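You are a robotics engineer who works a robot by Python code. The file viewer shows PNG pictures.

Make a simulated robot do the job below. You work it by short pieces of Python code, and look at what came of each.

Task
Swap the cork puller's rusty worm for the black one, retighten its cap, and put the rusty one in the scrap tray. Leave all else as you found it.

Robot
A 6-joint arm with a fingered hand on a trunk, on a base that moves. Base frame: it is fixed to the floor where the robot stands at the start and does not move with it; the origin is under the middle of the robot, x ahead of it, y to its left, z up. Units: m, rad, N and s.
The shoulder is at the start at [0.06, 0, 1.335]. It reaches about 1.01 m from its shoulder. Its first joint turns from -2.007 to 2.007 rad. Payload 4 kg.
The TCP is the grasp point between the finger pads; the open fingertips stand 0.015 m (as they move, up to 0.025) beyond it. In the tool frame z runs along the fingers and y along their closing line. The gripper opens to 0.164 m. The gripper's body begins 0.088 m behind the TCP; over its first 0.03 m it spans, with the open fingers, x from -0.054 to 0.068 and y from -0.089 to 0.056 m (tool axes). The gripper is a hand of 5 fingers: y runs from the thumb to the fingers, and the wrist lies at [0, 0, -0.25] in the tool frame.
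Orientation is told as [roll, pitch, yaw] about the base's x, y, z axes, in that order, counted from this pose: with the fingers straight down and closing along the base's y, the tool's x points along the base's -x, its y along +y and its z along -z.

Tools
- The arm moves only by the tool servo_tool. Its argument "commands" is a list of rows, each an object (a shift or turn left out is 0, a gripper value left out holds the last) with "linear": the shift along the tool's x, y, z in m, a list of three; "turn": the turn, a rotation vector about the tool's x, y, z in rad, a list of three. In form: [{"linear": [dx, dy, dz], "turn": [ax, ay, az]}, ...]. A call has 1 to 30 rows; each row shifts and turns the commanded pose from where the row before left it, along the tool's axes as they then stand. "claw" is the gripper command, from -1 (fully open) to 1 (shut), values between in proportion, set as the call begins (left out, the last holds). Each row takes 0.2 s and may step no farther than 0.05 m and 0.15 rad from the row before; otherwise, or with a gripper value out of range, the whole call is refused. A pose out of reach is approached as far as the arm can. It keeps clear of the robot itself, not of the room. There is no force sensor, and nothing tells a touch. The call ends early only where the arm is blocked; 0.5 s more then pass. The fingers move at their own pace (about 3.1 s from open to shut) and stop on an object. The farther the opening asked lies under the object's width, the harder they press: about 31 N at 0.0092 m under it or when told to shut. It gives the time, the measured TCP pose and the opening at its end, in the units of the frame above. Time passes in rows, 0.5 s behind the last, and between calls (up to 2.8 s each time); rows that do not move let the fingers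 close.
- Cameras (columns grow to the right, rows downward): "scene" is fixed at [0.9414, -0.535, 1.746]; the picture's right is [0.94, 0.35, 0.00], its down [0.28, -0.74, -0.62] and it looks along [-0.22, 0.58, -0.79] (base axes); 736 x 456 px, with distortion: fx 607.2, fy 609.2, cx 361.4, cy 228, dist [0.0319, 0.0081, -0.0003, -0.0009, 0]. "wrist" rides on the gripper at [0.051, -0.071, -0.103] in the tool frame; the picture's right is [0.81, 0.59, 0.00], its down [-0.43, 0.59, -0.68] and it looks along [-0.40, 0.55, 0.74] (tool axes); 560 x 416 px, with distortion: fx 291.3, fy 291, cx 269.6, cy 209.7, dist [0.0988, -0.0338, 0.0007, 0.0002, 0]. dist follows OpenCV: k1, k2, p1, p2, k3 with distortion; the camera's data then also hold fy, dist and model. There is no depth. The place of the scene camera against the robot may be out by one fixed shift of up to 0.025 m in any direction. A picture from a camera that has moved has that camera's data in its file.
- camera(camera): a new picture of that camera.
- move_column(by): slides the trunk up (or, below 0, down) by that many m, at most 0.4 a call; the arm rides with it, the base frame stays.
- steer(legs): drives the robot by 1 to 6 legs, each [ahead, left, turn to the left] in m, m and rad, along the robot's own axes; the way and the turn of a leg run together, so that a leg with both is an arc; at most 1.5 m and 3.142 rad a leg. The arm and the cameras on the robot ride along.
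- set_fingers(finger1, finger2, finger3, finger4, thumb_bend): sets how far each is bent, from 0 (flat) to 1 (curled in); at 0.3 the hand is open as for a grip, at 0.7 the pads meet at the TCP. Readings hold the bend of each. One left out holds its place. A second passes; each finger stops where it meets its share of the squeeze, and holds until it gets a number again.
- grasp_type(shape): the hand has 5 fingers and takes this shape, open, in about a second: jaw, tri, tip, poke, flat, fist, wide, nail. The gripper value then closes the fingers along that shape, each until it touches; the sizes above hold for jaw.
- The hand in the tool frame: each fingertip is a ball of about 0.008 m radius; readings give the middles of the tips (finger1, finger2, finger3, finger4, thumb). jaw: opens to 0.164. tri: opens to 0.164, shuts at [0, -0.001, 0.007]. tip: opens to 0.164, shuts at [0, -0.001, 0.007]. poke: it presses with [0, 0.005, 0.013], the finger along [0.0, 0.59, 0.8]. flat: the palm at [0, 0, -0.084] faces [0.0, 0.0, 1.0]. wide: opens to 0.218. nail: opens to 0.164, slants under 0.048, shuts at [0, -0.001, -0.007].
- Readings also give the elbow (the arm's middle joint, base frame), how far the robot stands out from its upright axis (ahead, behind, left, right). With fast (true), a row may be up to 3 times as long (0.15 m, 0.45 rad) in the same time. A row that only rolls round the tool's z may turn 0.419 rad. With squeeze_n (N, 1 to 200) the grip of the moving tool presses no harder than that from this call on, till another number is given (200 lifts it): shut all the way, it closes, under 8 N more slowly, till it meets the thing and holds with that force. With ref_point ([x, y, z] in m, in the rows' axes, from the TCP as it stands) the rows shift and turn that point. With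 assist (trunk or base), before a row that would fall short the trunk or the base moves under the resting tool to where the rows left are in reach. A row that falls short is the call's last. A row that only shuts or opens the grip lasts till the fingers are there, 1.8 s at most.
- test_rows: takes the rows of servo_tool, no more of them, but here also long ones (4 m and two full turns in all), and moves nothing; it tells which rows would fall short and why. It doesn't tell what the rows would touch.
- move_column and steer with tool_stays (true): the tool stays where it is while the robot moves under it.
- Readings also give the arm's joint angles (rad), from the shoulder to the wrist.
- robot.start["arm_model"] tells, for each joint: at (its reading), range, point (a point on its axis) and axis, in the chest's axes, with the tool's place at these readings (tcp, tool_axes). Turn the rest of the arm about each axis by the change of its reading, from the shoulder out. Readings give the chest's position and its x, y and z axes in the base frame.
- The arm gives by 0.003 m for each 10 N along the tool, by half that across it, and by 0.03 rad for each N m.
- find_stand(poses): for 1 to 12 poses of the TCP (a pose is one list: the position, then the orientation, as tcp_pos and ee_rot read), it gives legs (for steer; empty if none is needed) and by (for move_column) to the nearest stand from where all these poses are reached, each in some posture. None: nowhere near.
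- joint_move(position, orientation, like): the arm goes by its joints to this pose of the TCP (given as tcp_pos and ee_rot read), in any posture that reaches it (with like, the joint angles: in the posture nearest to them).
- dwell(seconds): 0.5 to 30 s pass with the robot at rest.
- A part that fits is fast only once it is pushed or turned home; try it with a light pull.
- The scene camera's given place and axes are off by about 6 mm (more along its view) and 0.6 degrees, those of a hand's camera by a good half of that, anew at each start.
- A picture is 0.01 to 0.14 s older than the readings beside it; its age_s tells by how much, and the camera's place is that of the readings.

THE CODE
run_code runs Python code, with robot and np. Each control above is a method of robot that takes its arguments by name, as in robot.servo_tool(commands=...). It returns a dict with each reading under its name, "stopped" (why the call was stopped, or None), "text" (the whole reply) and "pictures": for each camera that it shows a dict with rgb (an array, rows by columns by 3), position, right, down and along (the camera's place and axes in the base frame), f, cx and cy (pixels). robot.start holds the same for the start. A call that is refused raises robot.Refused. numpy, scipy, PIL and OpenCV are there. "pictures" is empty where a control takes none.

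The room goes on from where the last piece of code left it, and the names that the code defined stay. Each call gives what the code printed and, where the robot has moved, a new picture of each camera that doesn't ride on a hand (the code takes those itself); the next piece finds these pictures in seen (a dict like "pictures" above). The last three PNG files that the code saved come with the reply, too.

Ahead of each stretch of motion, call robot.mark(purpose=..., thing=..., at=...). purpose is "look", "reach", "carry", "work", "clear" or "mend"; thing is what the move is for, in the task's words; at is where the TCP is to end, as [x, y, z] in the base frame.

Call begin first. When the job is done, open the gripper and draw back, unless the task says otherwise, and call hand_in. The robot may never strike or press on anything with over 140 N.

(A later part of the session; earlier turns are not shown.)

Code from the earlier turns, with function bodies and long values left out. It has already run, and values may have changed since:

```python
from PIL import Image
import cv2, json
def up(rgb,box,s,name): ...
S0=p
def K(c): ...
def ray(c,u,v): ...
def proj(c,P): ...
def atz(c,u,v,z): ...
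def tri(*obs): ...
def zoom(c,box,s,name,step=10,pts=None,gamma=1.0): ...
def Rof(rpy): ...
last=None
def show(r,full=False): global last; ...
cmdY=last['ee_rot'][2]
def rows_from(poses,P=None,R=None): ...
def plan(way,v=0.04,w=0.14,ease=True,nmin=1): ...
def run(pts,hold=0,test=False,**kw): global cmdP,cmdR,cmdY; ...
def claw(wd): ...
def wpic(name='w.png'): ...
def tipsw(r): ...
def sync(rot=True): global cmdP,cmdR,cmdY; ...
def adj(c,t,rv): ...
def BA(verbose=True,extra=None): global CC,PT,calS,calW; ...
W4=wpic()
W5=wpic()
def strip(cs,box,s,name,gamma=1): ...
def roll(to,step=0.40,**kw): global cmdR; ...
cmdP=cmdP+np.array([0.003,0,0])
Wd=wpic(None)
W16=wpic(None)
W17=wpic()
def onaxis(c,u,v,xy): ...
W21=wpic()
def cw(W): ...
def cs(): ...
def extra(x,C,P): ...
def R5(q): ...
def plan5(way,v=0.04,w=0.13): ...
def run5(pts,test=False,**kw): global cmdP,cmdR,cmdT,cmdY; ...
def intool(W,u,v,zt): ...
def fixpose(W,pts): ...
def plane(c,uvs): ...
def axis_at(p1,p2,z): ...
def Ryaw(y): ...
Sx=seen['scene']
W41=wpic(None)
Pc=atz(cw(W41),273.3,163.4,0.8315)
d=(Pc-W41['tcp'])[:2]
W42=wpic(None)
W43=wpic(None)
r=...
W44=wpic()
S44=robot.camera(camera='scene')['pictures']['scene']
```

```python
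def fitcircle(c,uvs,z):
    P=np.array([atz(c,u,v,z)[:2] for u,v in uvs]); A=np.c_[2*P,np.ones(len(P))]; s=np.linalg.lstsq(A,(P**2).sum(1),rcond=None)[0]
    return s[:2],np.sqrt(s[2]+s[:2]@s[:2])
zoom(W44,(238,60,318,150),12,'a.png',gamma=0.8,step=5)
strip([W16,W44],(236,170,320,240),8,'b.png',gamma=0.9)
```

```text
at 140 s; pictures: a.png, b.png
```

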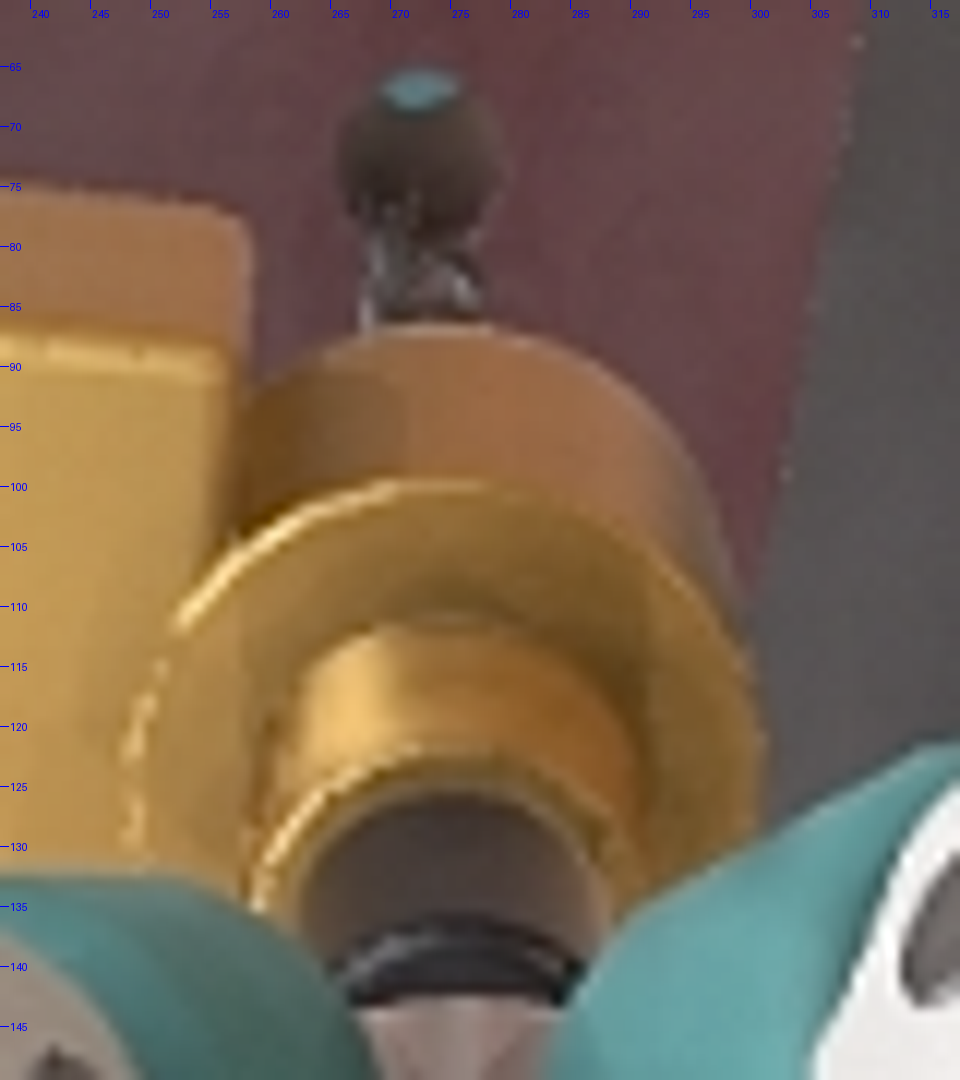

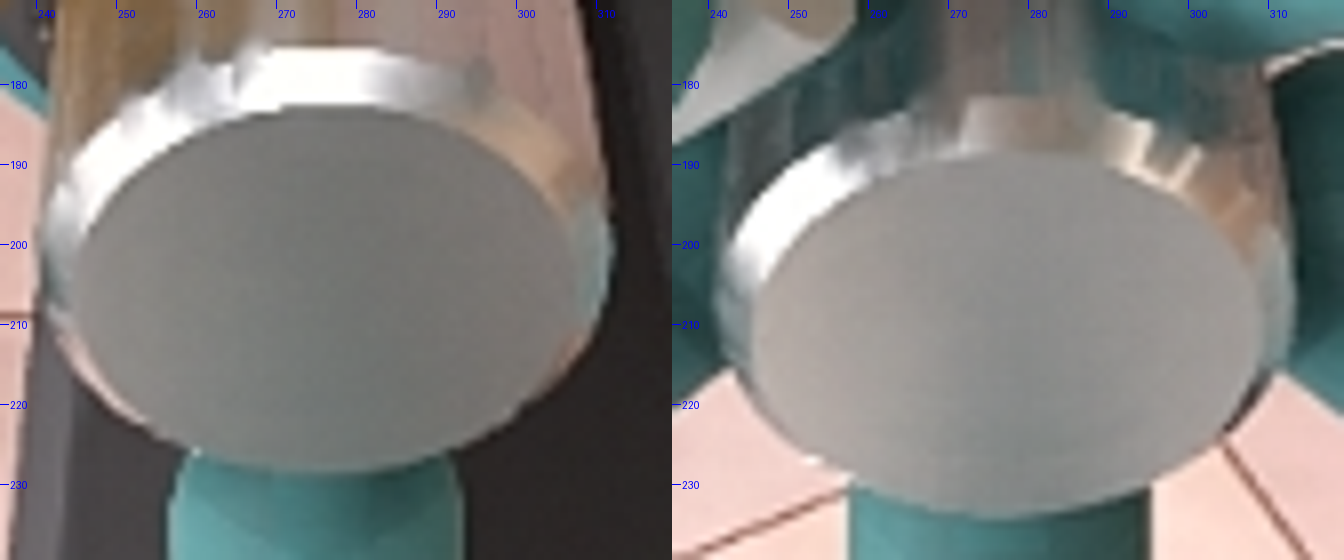

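```python
c=cw(W16); print('W16 cap',fitcircle(c,[(244.5,206),(307.5,206),(276,182.5),(276,228.6)],0.9675),W16['tcp'],'hole',atz(c,273.3,89.3,0.8332))
c=cw(W44)
for dz in (0.008,0.0095,0.011): print(dz,fitcircle(c,[(245.3,211),(309.3,211),(277.3,188.3),(277,234)],W44['tcp'][2]+dz))
print('boss',fitcircle(c,[(248.3,123),(301,123),(274.5,99.7),(256.5,106.3),(293,106.3)],0.9285),'hole',atz(c,272.4,72.2,0.8332),W44['tcp'])
c=cw(W21); print('W21 boss',fitcircle(c,[(273.5,107),(299.8,132),(250,121),(291,113),(293,147)],0.9285))
```

```text
W16 cap (array([ 0.721 , -0.0873]), np.float64(0.013874392111632085)) [ 0.7221 -0.0857  0.9608] hole [ 0.7207 -0.0874  0.8332]
0.008 (array([ 0.7167, -0.0852]), np.float64(0.014455653249336588))
0.0095 (array([ 0.7181, -0.0855]), np.float64(0.014232079510262976))
0.011 (array([ 0.7195, -0.0858]), np.float64(0.01400850577122868))
boss (array([ 0.72  , -0.0859]), np.float64(0.016869343526526262)) hole [ 0.7214 -0.0858  0.8332] [ 0.722  -0.0866  0.9979]
W21 boss (array([ 0.7219, -0.0861]), np.float64(0.016204313468155214))
at 140 s; pictures: none, as the robot has not moved
```

```python
print(last['fingertips'])
robot.mark(purpose='carry',thing="cork puller's cap",at=[0.7222,-0.0866,0.958])
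x,y=cmdP[0]+0.0008,cmdP[1]-0.0001
r=run(plan([(x,y,0.985,1.93),(x,y,0.970,1.93)],v=0.006))
W45=wpic(None)
S45=robot.camera(camera='scene')['pictures']['scene']
strip([Wd,W44,W45],(238,80,313,240),5,'a.png',gamma=0.8)
zoom(S45,(300,245,365,320),12,'b.png',step=5)
```

```text
[[0.0188, -0.0057, 0.0065], [0.0116, 0.0161, 0.0058], [-0.0121, 0.0172, 0.0062], [-0.0189, -0.006, 0.0063], [0.0008, -0.019, 0.0052]]
t 141.1 tcp [0.7219, -0.0857, 0.9705] rot [-0.003, 0.007, 1.925] w 0.0263 q [-0.609, 0.569, 0.0, 2.393, -0.037, 0.176, -2.847] stopped None
at 141 s; pictures: scene, a.png, b.png
```

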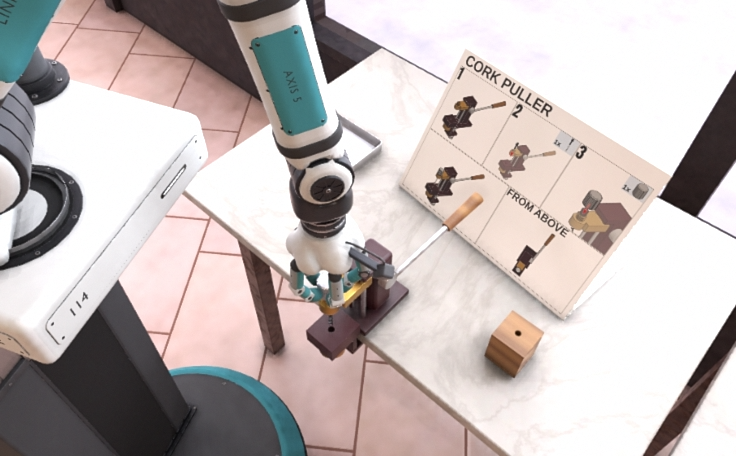

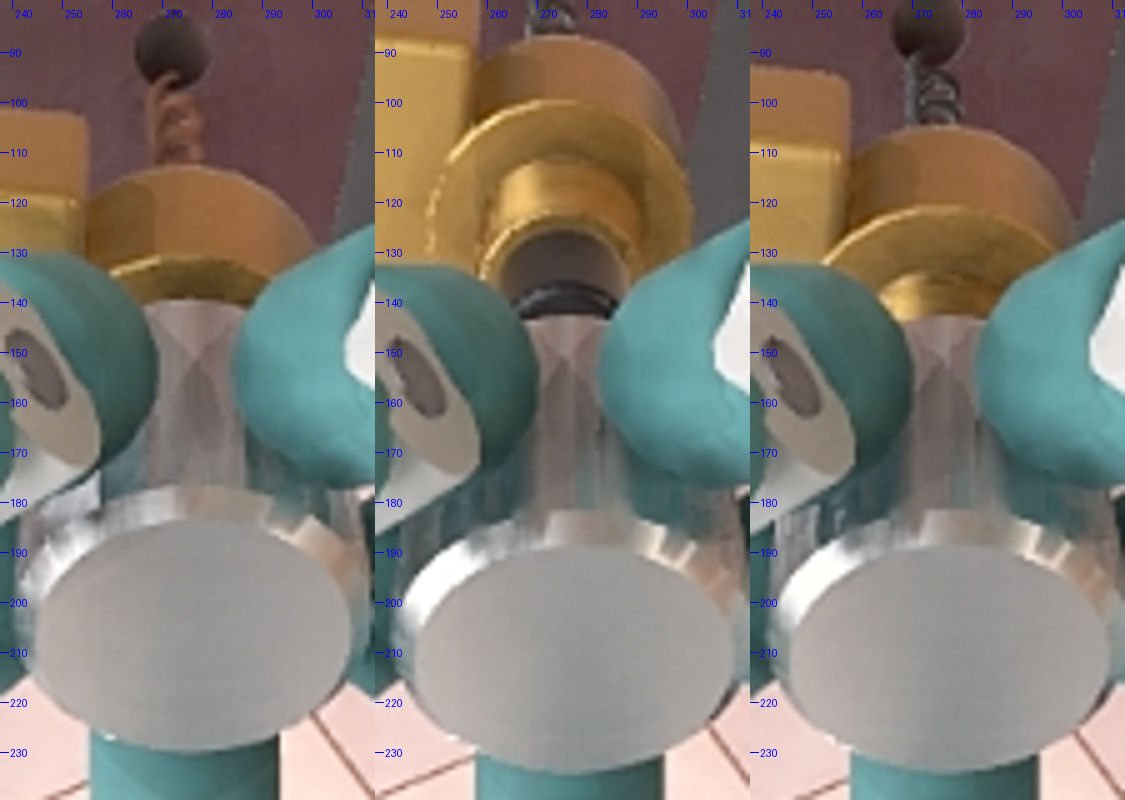

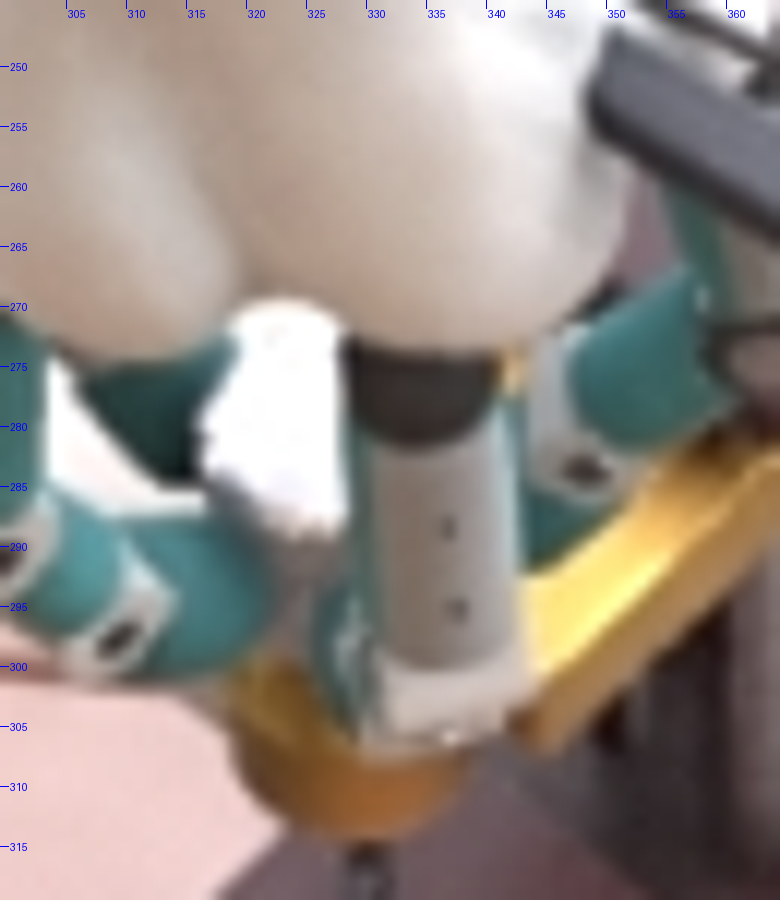

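```python
r=run(plan([(cmdP[0],cmdP[1]-0.0003,0.955,1.93)],v=0.004))
W46=wpic(None)
strip([Wd,W45,W46],(238,80,313,240),5,'a.png',gamma=0.8)
print(r['fingertips'])
```

```text
t 142.6 tcp [0.7234, -0.0864, 0.9579] rot [-0.002, 0.005, 1.927] w 0.0267 q [-0.604, 0.611, 0.0, 2.379, -0.03, 0.148, -2.859] stopped None
[[0.0188, -0.0057, 0.0065], [0.0116, 0.0161, 0.0058], [-0.0117, 0.0175, 0.0059], [-0.0189, -0.006, 0.0063], [0.0008, -0.019, 0.0052]]
at 143 s; pictures: scene, a.png
```

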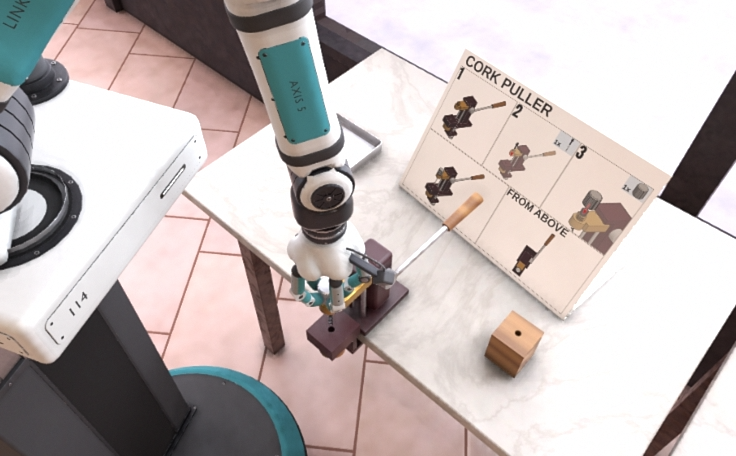

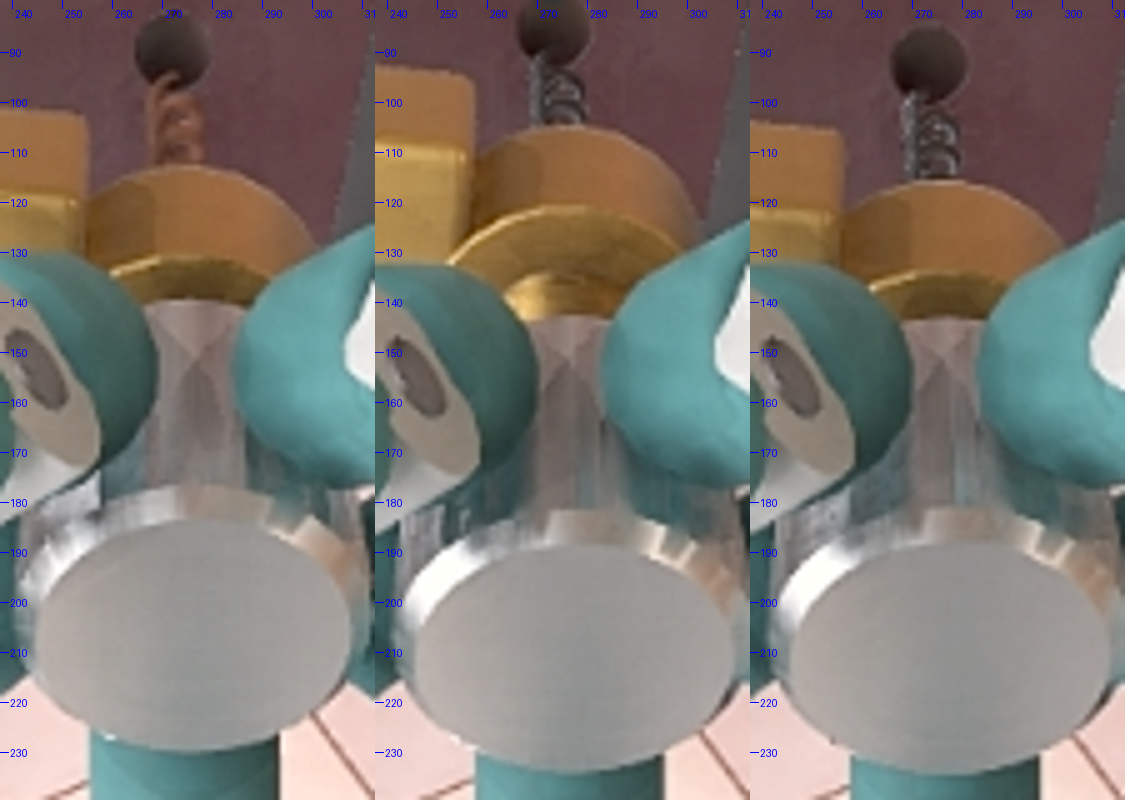

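```python
robot.mark(purpose='work',thing="cork puller's cap",at=[0.722,-0.0866,0.956])
r=run(plan([(cmdP[0]-0.0006,cmdP[1],0.9543,-3.8)],w=0.148))
W47=wpic(None)
strip([W5,W46,W47],(238,80,313,240),5,'a.png',gamma=0.8)
def gap(c):
    pr=c['rgb'][122:150,274:279].astype(float).mean(1); print(pr[:,0].astype(int)); print(pr[:,2].astype(int))
gap(W47); print(r['fingertips'],cmdP)
```

```text
t 149.1 tcp [0.7228, -0.0853, 0.9567] rot [-0.001, -0.003, -2.405] w 0.0267 q [-0.6, 0.613, 0.0, 2.377, 0.007, 0.15, 1.431] stopped None
t 151.6 tcp [0.7232, -0.0851, 0.9564] rot [-0.002, -0.001, 2.478] w 0.0267 q [-0.6, 0.614, 0.0, 2.379, 0.012, 0.147, 2.826] stopped None
[125 118 104  97  92  93  90  90  88  88  90  85 125 171  78  76  76  74
  74  71  72  97  99 102 106 112 110 110]
[47 46 37 34 31 33 30 30 26 23 24 13 45 92 11 21 25 25 24 24 30 59 65 68
 72 76 76 77]
[[0.0188, -0.0057, 0.0065], [0.0116, 0.0161, 0.0058], [-0.0115, 0.016, 0.0064], [-0.0184, -0.0058, 0.0063], [0.0001, -0.0202, 0.0067]] [ 0.7227 -0.0864  0.9543]
at 152 s; pictures: scene, a.png
```

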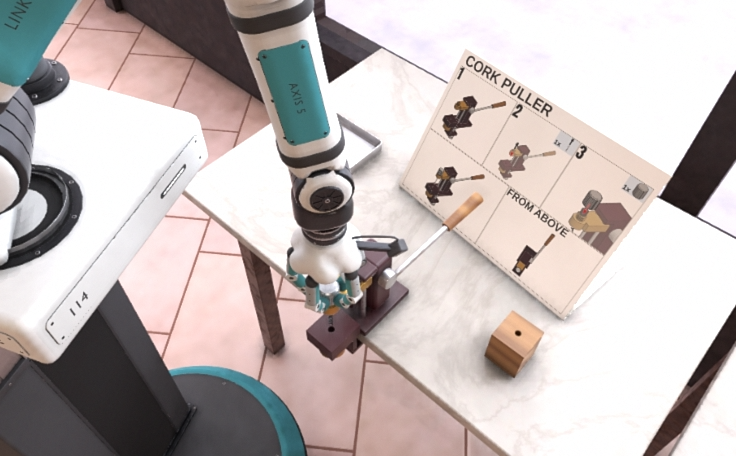

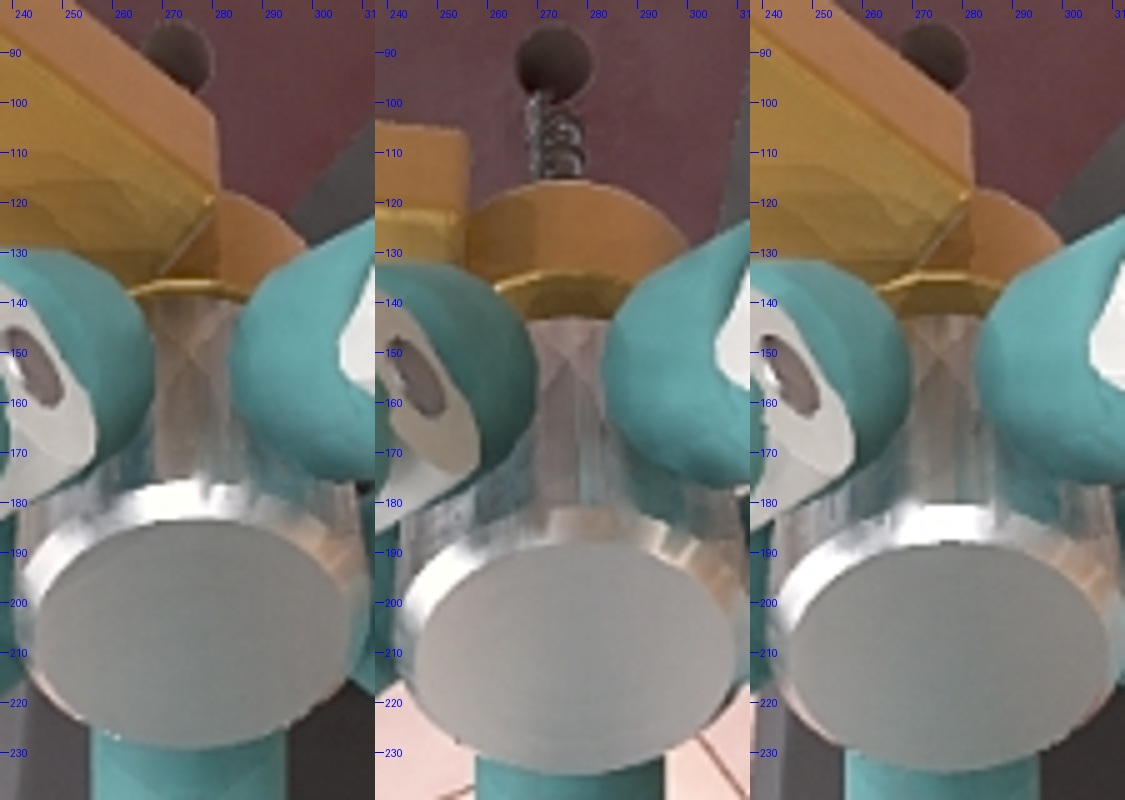

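```python
AX=(0.7221,-0.0868)
def restroke(z,to=-3.8,step=0.25):
    r=run([(*AX,z,cmdY)]*3,claw=claw(0.05))
    assert r['gripper_width']>0.038,r['gripper_width']
    roll(1.93)
    r=run([(*AX,z-0.0005,1.93)],hold=3,claw=1.0)
    assert 0.02<r['gripper_width']<0.031
    Wa=wpic(None)
    r=roll(to,step=step)
    return Wa,wpic(None)
robot.mark(purpose='work',thing="cork puller's cap",at=[0.722,-0.0866,0.957])
Wa,W48=restroke(0.958); gap(W48)
Wa,W49=restroke(0.9566); gap(W49)
strip([W47,W48,W49],(238,80,313,240),5,'a.png',gamma=0.8)
```

```text
t 152.7 tcp [0.7217, -0.086, 0.9574] rot [0.0, -0.001, 2.478] w 0.0481 q [-0.6, 0.609, 0.0, 2.382, 0.005, 0.148, 2.833] stopped None
t 156.3 tcp [0.7215, -0.0856, 0.9579] rot [0.001, 0.002, 1.928] w 0.0513 q [-0.604, 0.607, 0.0, 2.382, -0.01, 0.15, -2.882] stopped None
t 158.2 tcp [0.7218, -0.0857, 0.957] rot [0.0, 0.002, 1.926] w 0.0276 q [-0.602, 0.611, 0.0, 2.382, -0.009, 0.148, -2.882] stopped None
t 163.4 tcp [0.7221, -0.0873, 0.9564] rot [0.003, 0.004, 2.477] w 0.0271 q [-0.606, 0.614, 0.0, 2.381, -0.031, 0.143, 2.875] stopped None
[116 104  97  93  89  87  82  81  82  84  85  79 133 171  79  79  76  72
  71  82  96 100 105 108 111 113 115 111]
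[45 39 36 34 31 28 22 21 20 21 19  8 52 91 12 23 25 24 26 43 60 65 69 71
 74 76 79 76]
t 165.1 tcp [0.7204, -0.0866, 0.9563] rot [0.002, 0.004, 2.482] w 0.051 q [-0.606, 0.614, 0.0, 2.381, -0.026, 0.145, 2.866] stopped None
t 168.7 tcp [0.7206, -0.0864, 0.9565] rot [-0.001, 0.003, 1.93] w 0.051 q [-0.604, 0.613, 0.0, 2.381, -0.017, 0.145, -2.876] stopped None
t 170.9 tcp [0.7222, -0.0881, 0.9547] rot [0.001, 0.003, 1.925] w 0.0275 q [-0.602, 0.62, 0.0, 2.379, -0.012, 0.143, -2.878] stopped None
t 176.1 tcp [0.7217, -0.0857, 0.9521] rot [0.003, 0.004, 2.478] w 0.0278 q [-0.606, 0.623, 0.0, 2.377, -0.035, 0.143, 2.878] stopped None
[115 109 100  97  91  90  89  87  86  85  81  78  76  72  68 132 126  77
  76  73  71  79  82  90  97 102 107 104]
[40 39 35 36 34 32 32 30 27 24 20 19 18 14  4 61 57 18 24 27 32 49 56 64
 69 74 78 76]
at 176 s; pictures: scene, a.png
```

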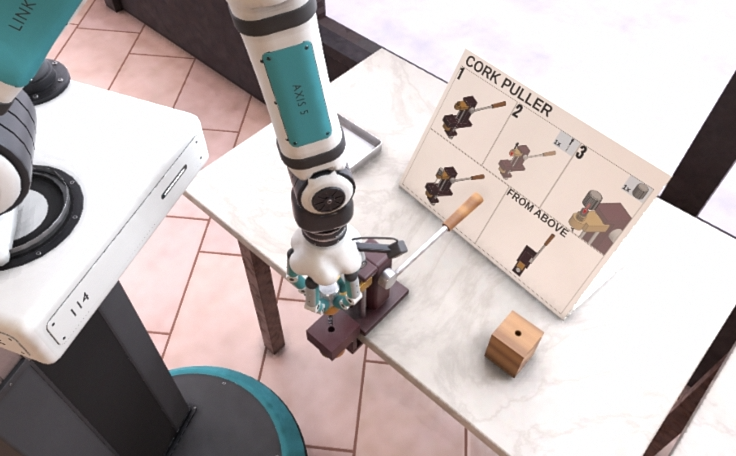

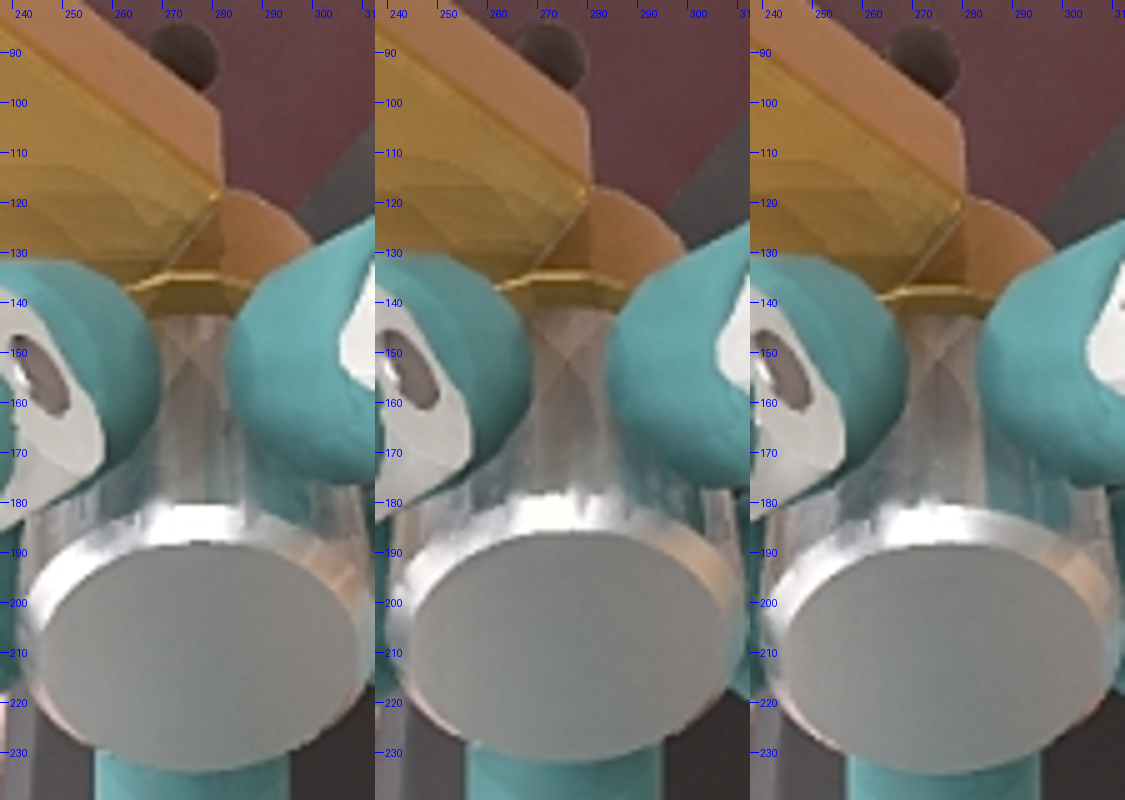

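```python
robot.mark(purpose='work',thing="cork puller's cap",at=[0.722,-0.0866,0.955])
Wa,W50=restroke(0.9556); gap(W50); gap(W5)
strip([W49,W50,W5],(238,80,313,240),5,'a.png',gamma=0.8)
```

```text
t 177.8 tcp [0.7224, -0.0867, 0.9558] rot [0.005, 0.005, 2.482] w 0.0505 q [-0.606, 0.618, 0.0, 2.377, -0.035, 0.147, 2.875] stopped None
t 181.6 tcp [0.7218, -0.0873, 0.9559] rot [-0.002, 0.004, 1.933] w 0.0505 q [-0.602, 0.616, 0.0, 2.381, -0.012, 0.145, -2.889] stopped None
t 183.5 tcp [0.7212, -0.087, 0.9554] rot [-0.002, 0.004, 1.932] w 0.0266 q [-0.604, 0.62, 0.0, 2.381, -0.021, 0.14, -2.875] stopped None
t 188.7 tcp [0.7221, -0.0873, 0.9524] rot [-0.004, 0.005, 2.478] w 0.0264 q [-0.602, 0.621, 0.0, 2.381, -0.01, 0.133, 2.85] stopped None
[118 111 102  98  96  94  91  94  92  89  85  82  79  78  74  90 160  99
  76  77  75  74  76  80  86  93  99  99]
[38 37 33 33 34 34 33 36 34 30 24 22 19 18 11 20 85 31 20 30 37 41 46 49
 53 59 66 66]
[105  99  97  90  88  87  85  86  82  80  80  76  70  79 182 121  76  84
  81  82  85  88  94  98 102 104 103 101]
[ 35  34  36  32  31  30  28  28  23  20  19  15   6   6 101  46  18  40
  45  49  51  54  59  62  66  68  67  66]
at 189 s; pictures: scene, a.png
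```

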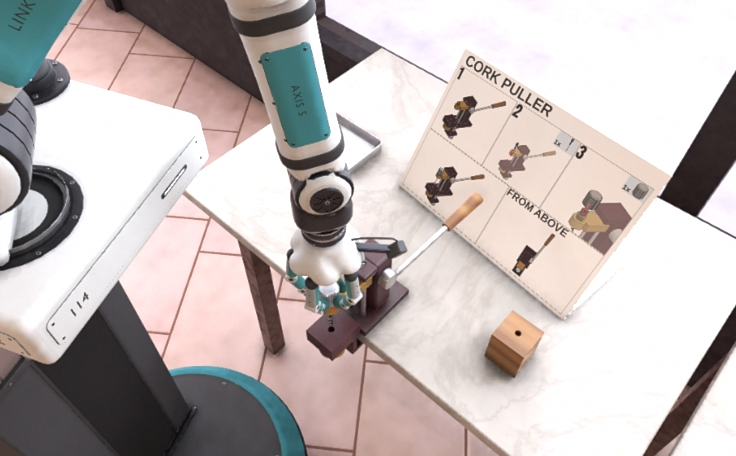

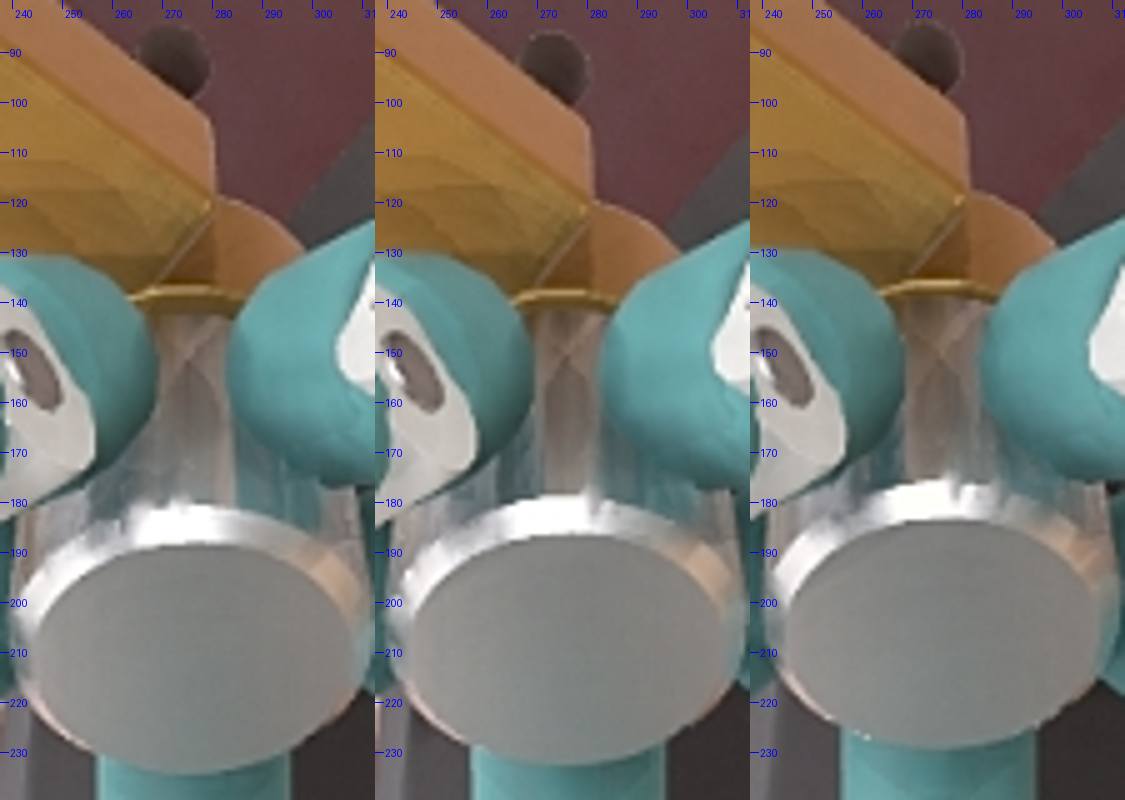

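```python
robot.mark(purpose='work',thing="cork puller's cap",at=[0.722,-0.0866,0.954])
Wa,Wb=restroke(0.9546,to=0.0,step=0.2)
def lag(): return (last['ee_rot'][2]-cmdY+np.pi)%(2*np.pi)-np.pi
print('lag',lag(),last['fingertips'])
T=[Wa,Wb]
strip(T,(232,110,320,240),7,'a.png',gamma=0.9)
```

```text
t 190.4 tcp [0.7206, -0.0873, 0.9538] rot [-0.002, 0.002, 2.486] w 0.0512 q [-0.604, 0.62, 0.0, 2.381, -0.005, 0.136, 2.838] stopped None
t 194.0 tcp [0.7217, -0.086, 0.9535] rot [0.002, 0.002, 1.937] w 0.0512 q [-0.602, 0.621, 0.0, 2.375, -0.003, 0.145, -2.899] stopped None
t 196.1 tcp [0.7204, -0.087, 0.9527] rot [0.002, 0.004, 1.932] w 0.0281 q [-0.602, 0.625, 0.0, 2.377, 0.002, 0.141, -2.897] stopped None
t 198.7 tcp [0.7234, -0.0861, 0.9517] rot [0.0, -0.004, 0.0] w 0.0282 q [-0.604, 0.625, 0.0, 2.379, -0.003, 0.134, -0.96] stopped None
lag 0.0 [[0.0186, -0.0071, 0.0064], [0.0117, 0.0159, 0.0058], [-0.0109, 0.0161, 0.0056], [-0.0188, -0.006, 0.0066], [0.0003, -0.0198, 0.0051]]
at 199 s; pictures: scene, a.png
```

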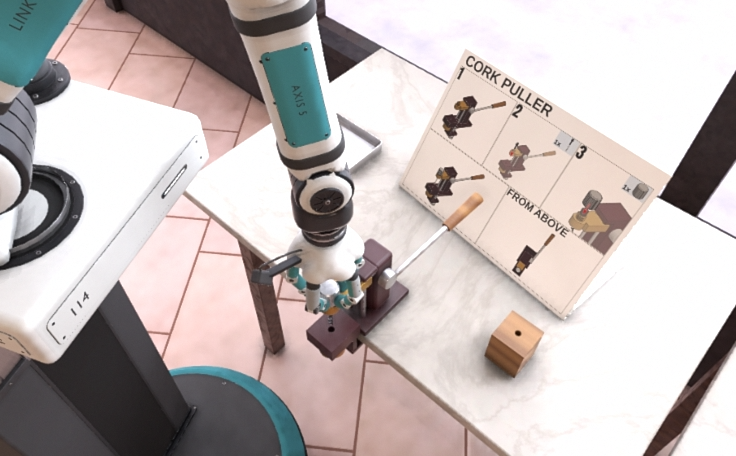

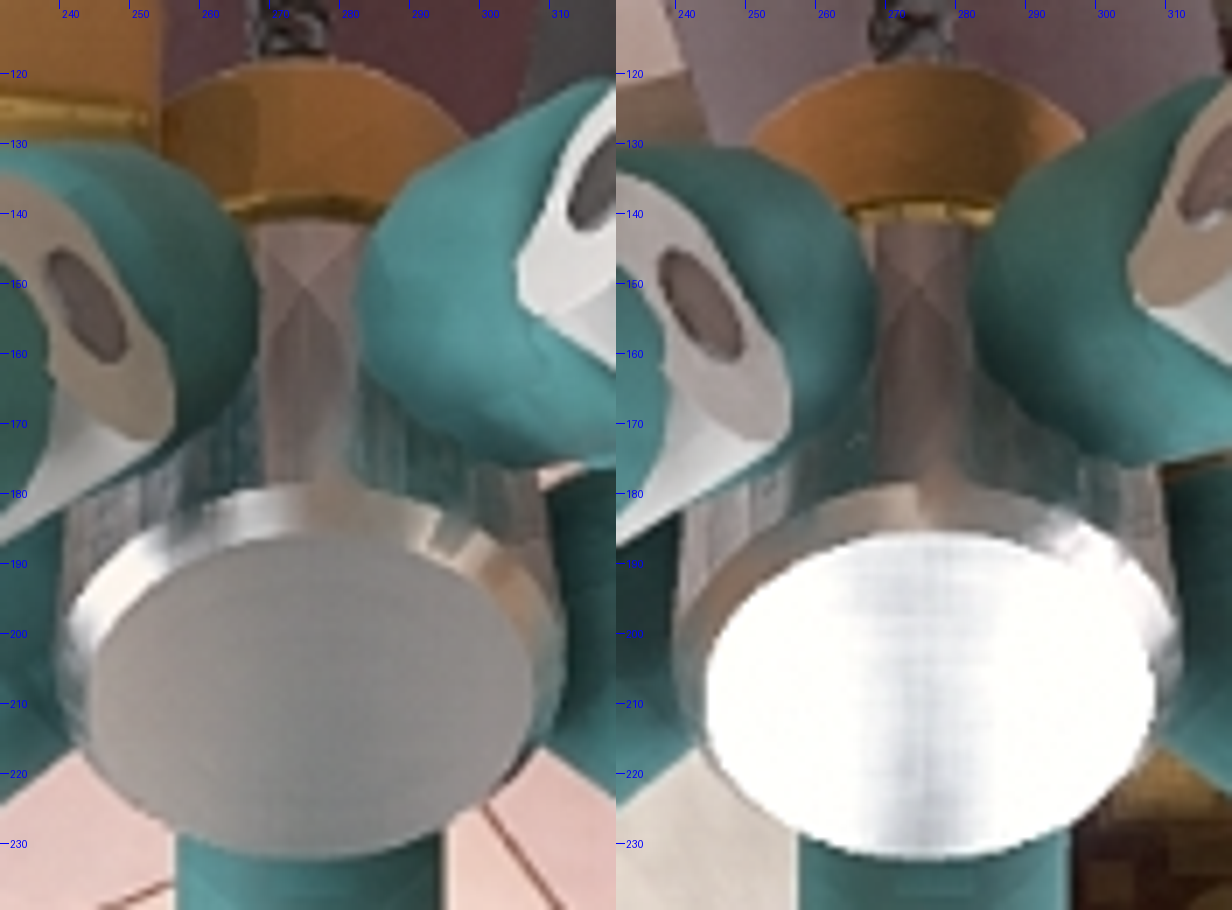

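```python
for to in (-0.7,-1.3,-1.9):
    r=roll(to,step=0.14); print('lag',round(lag(),4),r['fingertips']); T.append(wpic(None))
    if lag()>0.008 or r['stopped']: break
strip(T[1:],(236,110,316,240),5,'a.png',gamma=0.9)
```

```text
t 200.3 tcp [0.7228, -0.0868, 0.9518] rot [0.001, -0.001, -0.682] w 0.0282 q [-0.602, 0.627, 0.0, 2.377, -0.003, 0.136, -0.281] stopped None
lag 0.018 [[0.0178, -0.0092, 0.0062], [0.0158, 0.0135, 0.0048], [-0.0065, 0.0183, 0.0061], [-0.0183, -0.0018, 0.0046], [0.0003, -0.0198, 0.0051]]
at 200 s; pictures: scene, a.png
```

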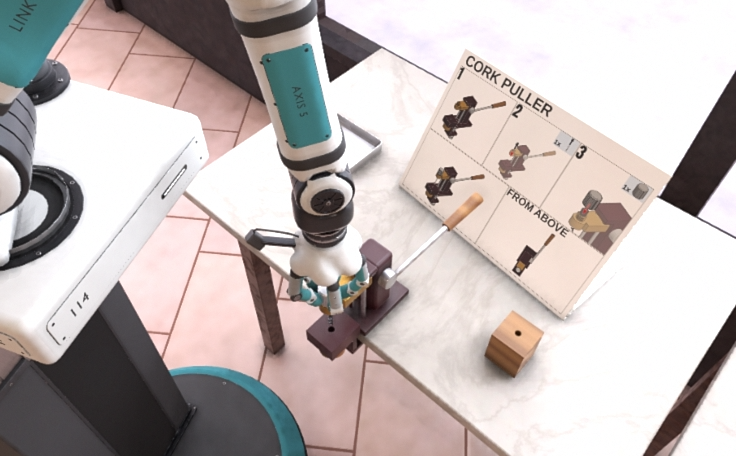

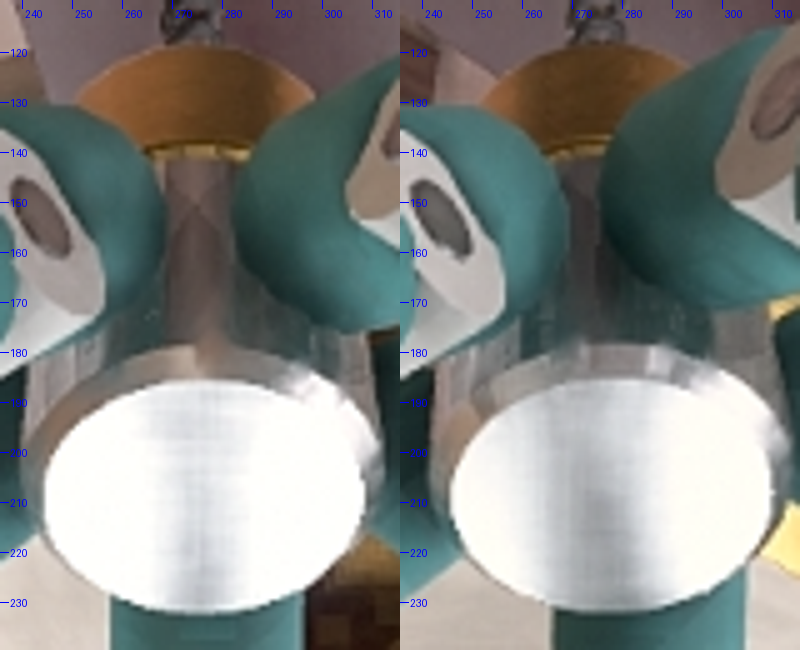

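```python
r=roll(-1.1,step=0.1); print('lag',round(lag(),4),r['fingertips']); T.append(wpic(None))
def tex(c):
    # rectify the cap's top into the world's x,y and bring out the brushing
    cc=cw(c); ctr=atz(cc,276,208.5,0.962); g=np.linspace(-0.0135,0.0135,300)
    X,Y=np.meshgrid(g,-g); uv=proj(cc,np.c_[ctr[0]+X.ravel(),ctr[1]+Y.ravel(),np.full(X.size,0.962)]).reshape(300,300,2).astype(np.float32)
    im=cv2.remap(c['rgb'].astype(np.float32).mean(2),uv[...,0],uv[...,1],cv2.INTER_CUBIC)
    hp=cv2.GaussianBlur(im,(0,0),1.5)-cv2.GaussianBlur(im,(0,0),9); return np.clip(128+hp*35,0,255).astype(np.uint8)
Image.fromarray(np.hstack([tex(c) for c in T])).save('b.png')
strip(T[1:],(236,110,316,240),5,'a.png',gamma=0.9)
```

```text
t 202.0 tcp [0.7209, -0.0859, 0.9514] rot [0.005, -0.001, -1.068] w 0.0282 q [-0.604, 0.627, 0.0, 2.381, -0.005, 0.127, 0.108] stopped None
lag 0.032 [[0.0128, -0.0128, 0.0043], [0.0172, 0.0095, 0.0042], [-0.0031, 0.0208, 0.0054], [-0.021, 0.0041, 0.0051], [-0.0002, -0.0194, 0.0044]]
at 202 s; pictures: scene, b.png, a.png
```

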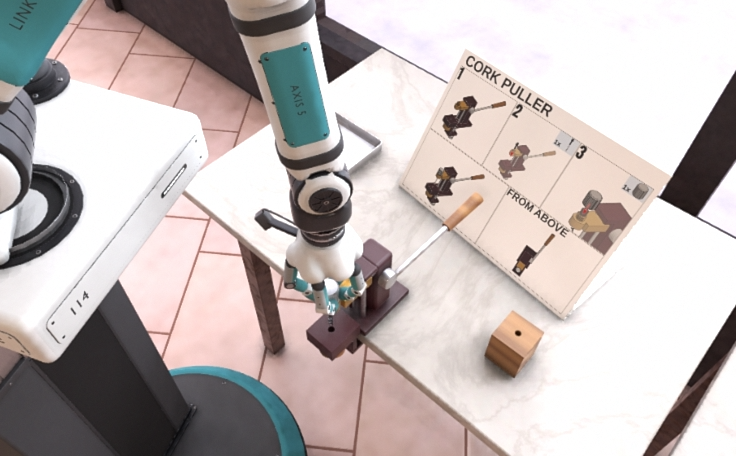

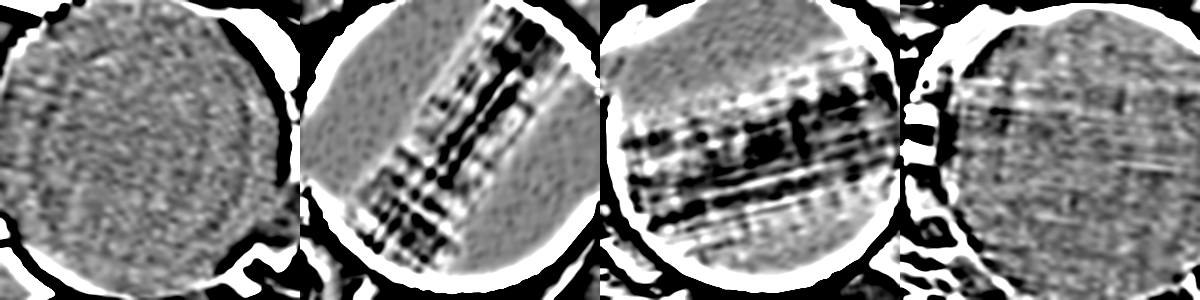

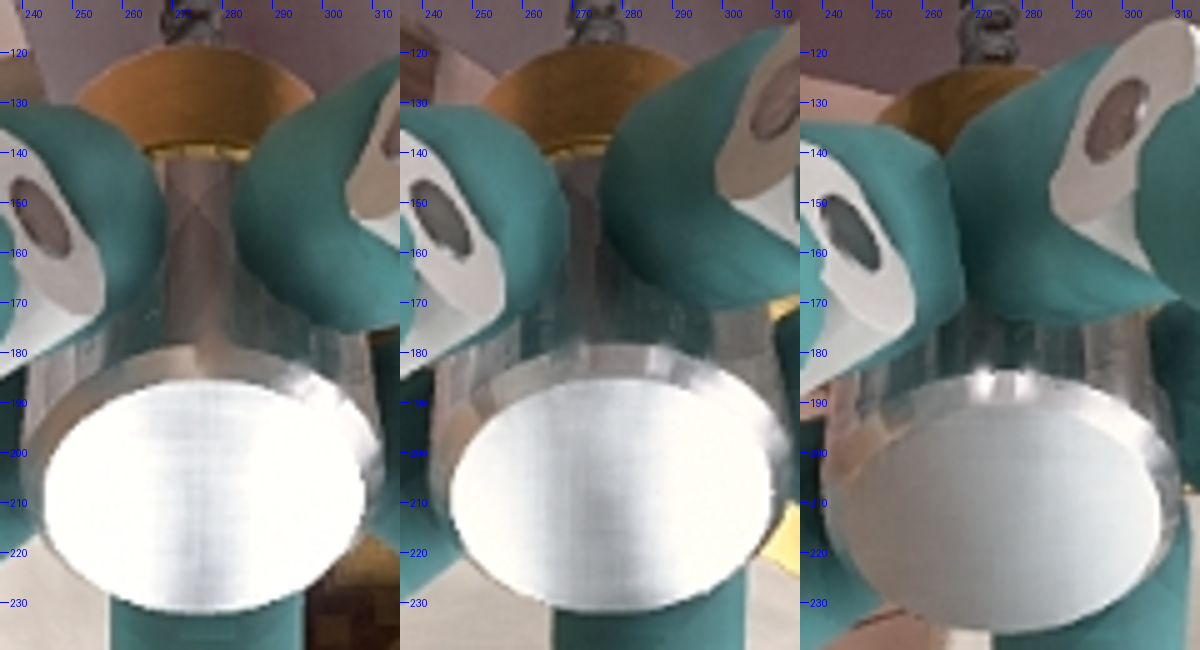

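```python
robot.mark(purpose='clear',thing="cork puller's cap",at=[0.722,-0.0868,0.955])
r=run([(*AX,0.9555,cmdY)]*4,claw=claw(0.06))
W51=wpic()
gap(W51); gap(W4)
strip([W4,W51],(232,75,322,240),7,'a.png',gamma=0.9)
```

```text
t 203.9 tcp [0.7208, -0.088, 0.9555] rot [0.006, 0.0, -1.095] w 0.0598 q [-0.6, 0.616, 0.0, 2.384, -0.012, 0.136, 0.141] stopped None
[101 102 101 102 103 102 102 102 101 101 102 103 102 100 110 150  99 109
 115 124 124 124 125 124 124 125 124 125]
[ 34  34  33  34  34  33  33  34  33  32  33  34  32  29  33  70  24  44
  65  89  97 100 101 100 100 100  99 100]
[117 116 113 111 107 106 101  95  90  89  85  82  79  82 178 130  79  84
  87  88  90  92  95  99 102 105 110 113]
[40 40 39 39 38 39 38 34 31 31 26 21 13  6 94 53 18 35 44 47 49 51 53 55
 58 59 63 66]
at 204 s; pictures: scene, w.png, a.png
```

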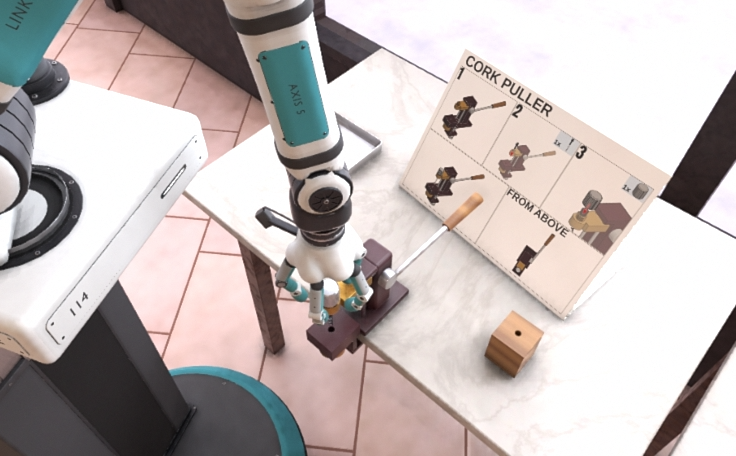

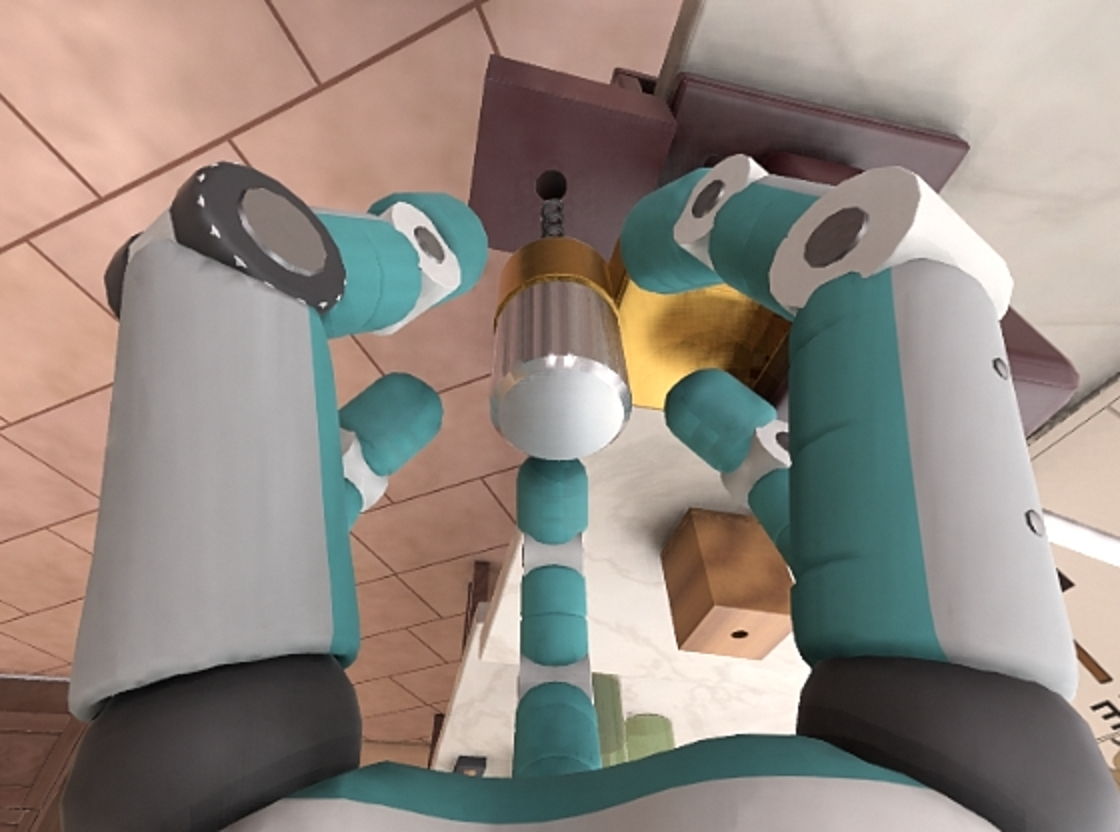

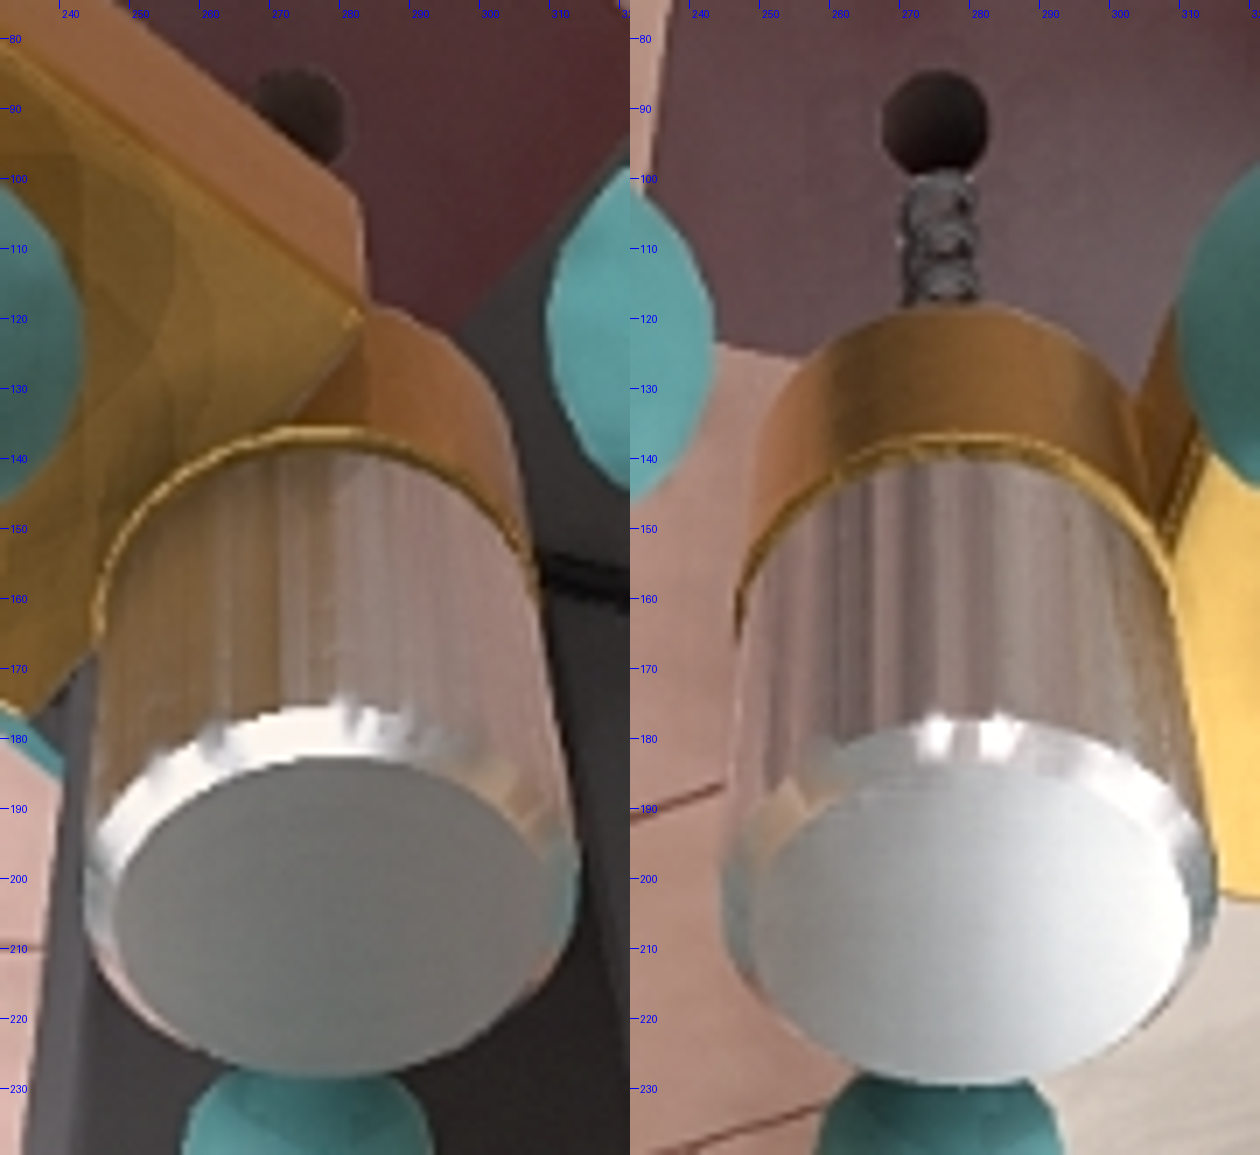

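```python
robot.mark(purpose='clear',thing="cork puller's cap",at=[0.75,-0.36,1.09])
r=run(plan([(0.7221,-0.0868,1.0,-1.1)],v=0.025))
r=run(plan([(0.727,-0.13,1.06,-1.1),(0.76,-0.38,1.09,-1.1)],v=0.04),claw=-1.0)
SF=robot.camera(camera='scene')['pictures']['scene']
WF=wpic()
strip([S0,SF],(295,230,415,370),5,'a.png')
d=np.abs(SF['rgb'].astype(int)-S0['rgb'].astype(int)).max(2)
Image.fromarray(np.clip(d*4,0,255).astype(np.uint8)).resize((1104,684)).save('b.png')
```

```text
t 204.8 tcp [0.7202, -0.088, 0.999] rot [0.006, 0.0, -1.095] w 0.0602 q [-0.604, 0.469, 0.0, 2.424, -0.009, 0.241, 0.14] stopped None
t 207.8 tcp [0.7593, -0.3801, 1.0919] rot [0.006, 0.0, -1.093] w 0.164 q [0.321, 0.169, 0.0, 2.468, 0.003, 0.499, -0.798] stopped None
at 208 s; pictures: scene, w.png, a.png, b.png
```

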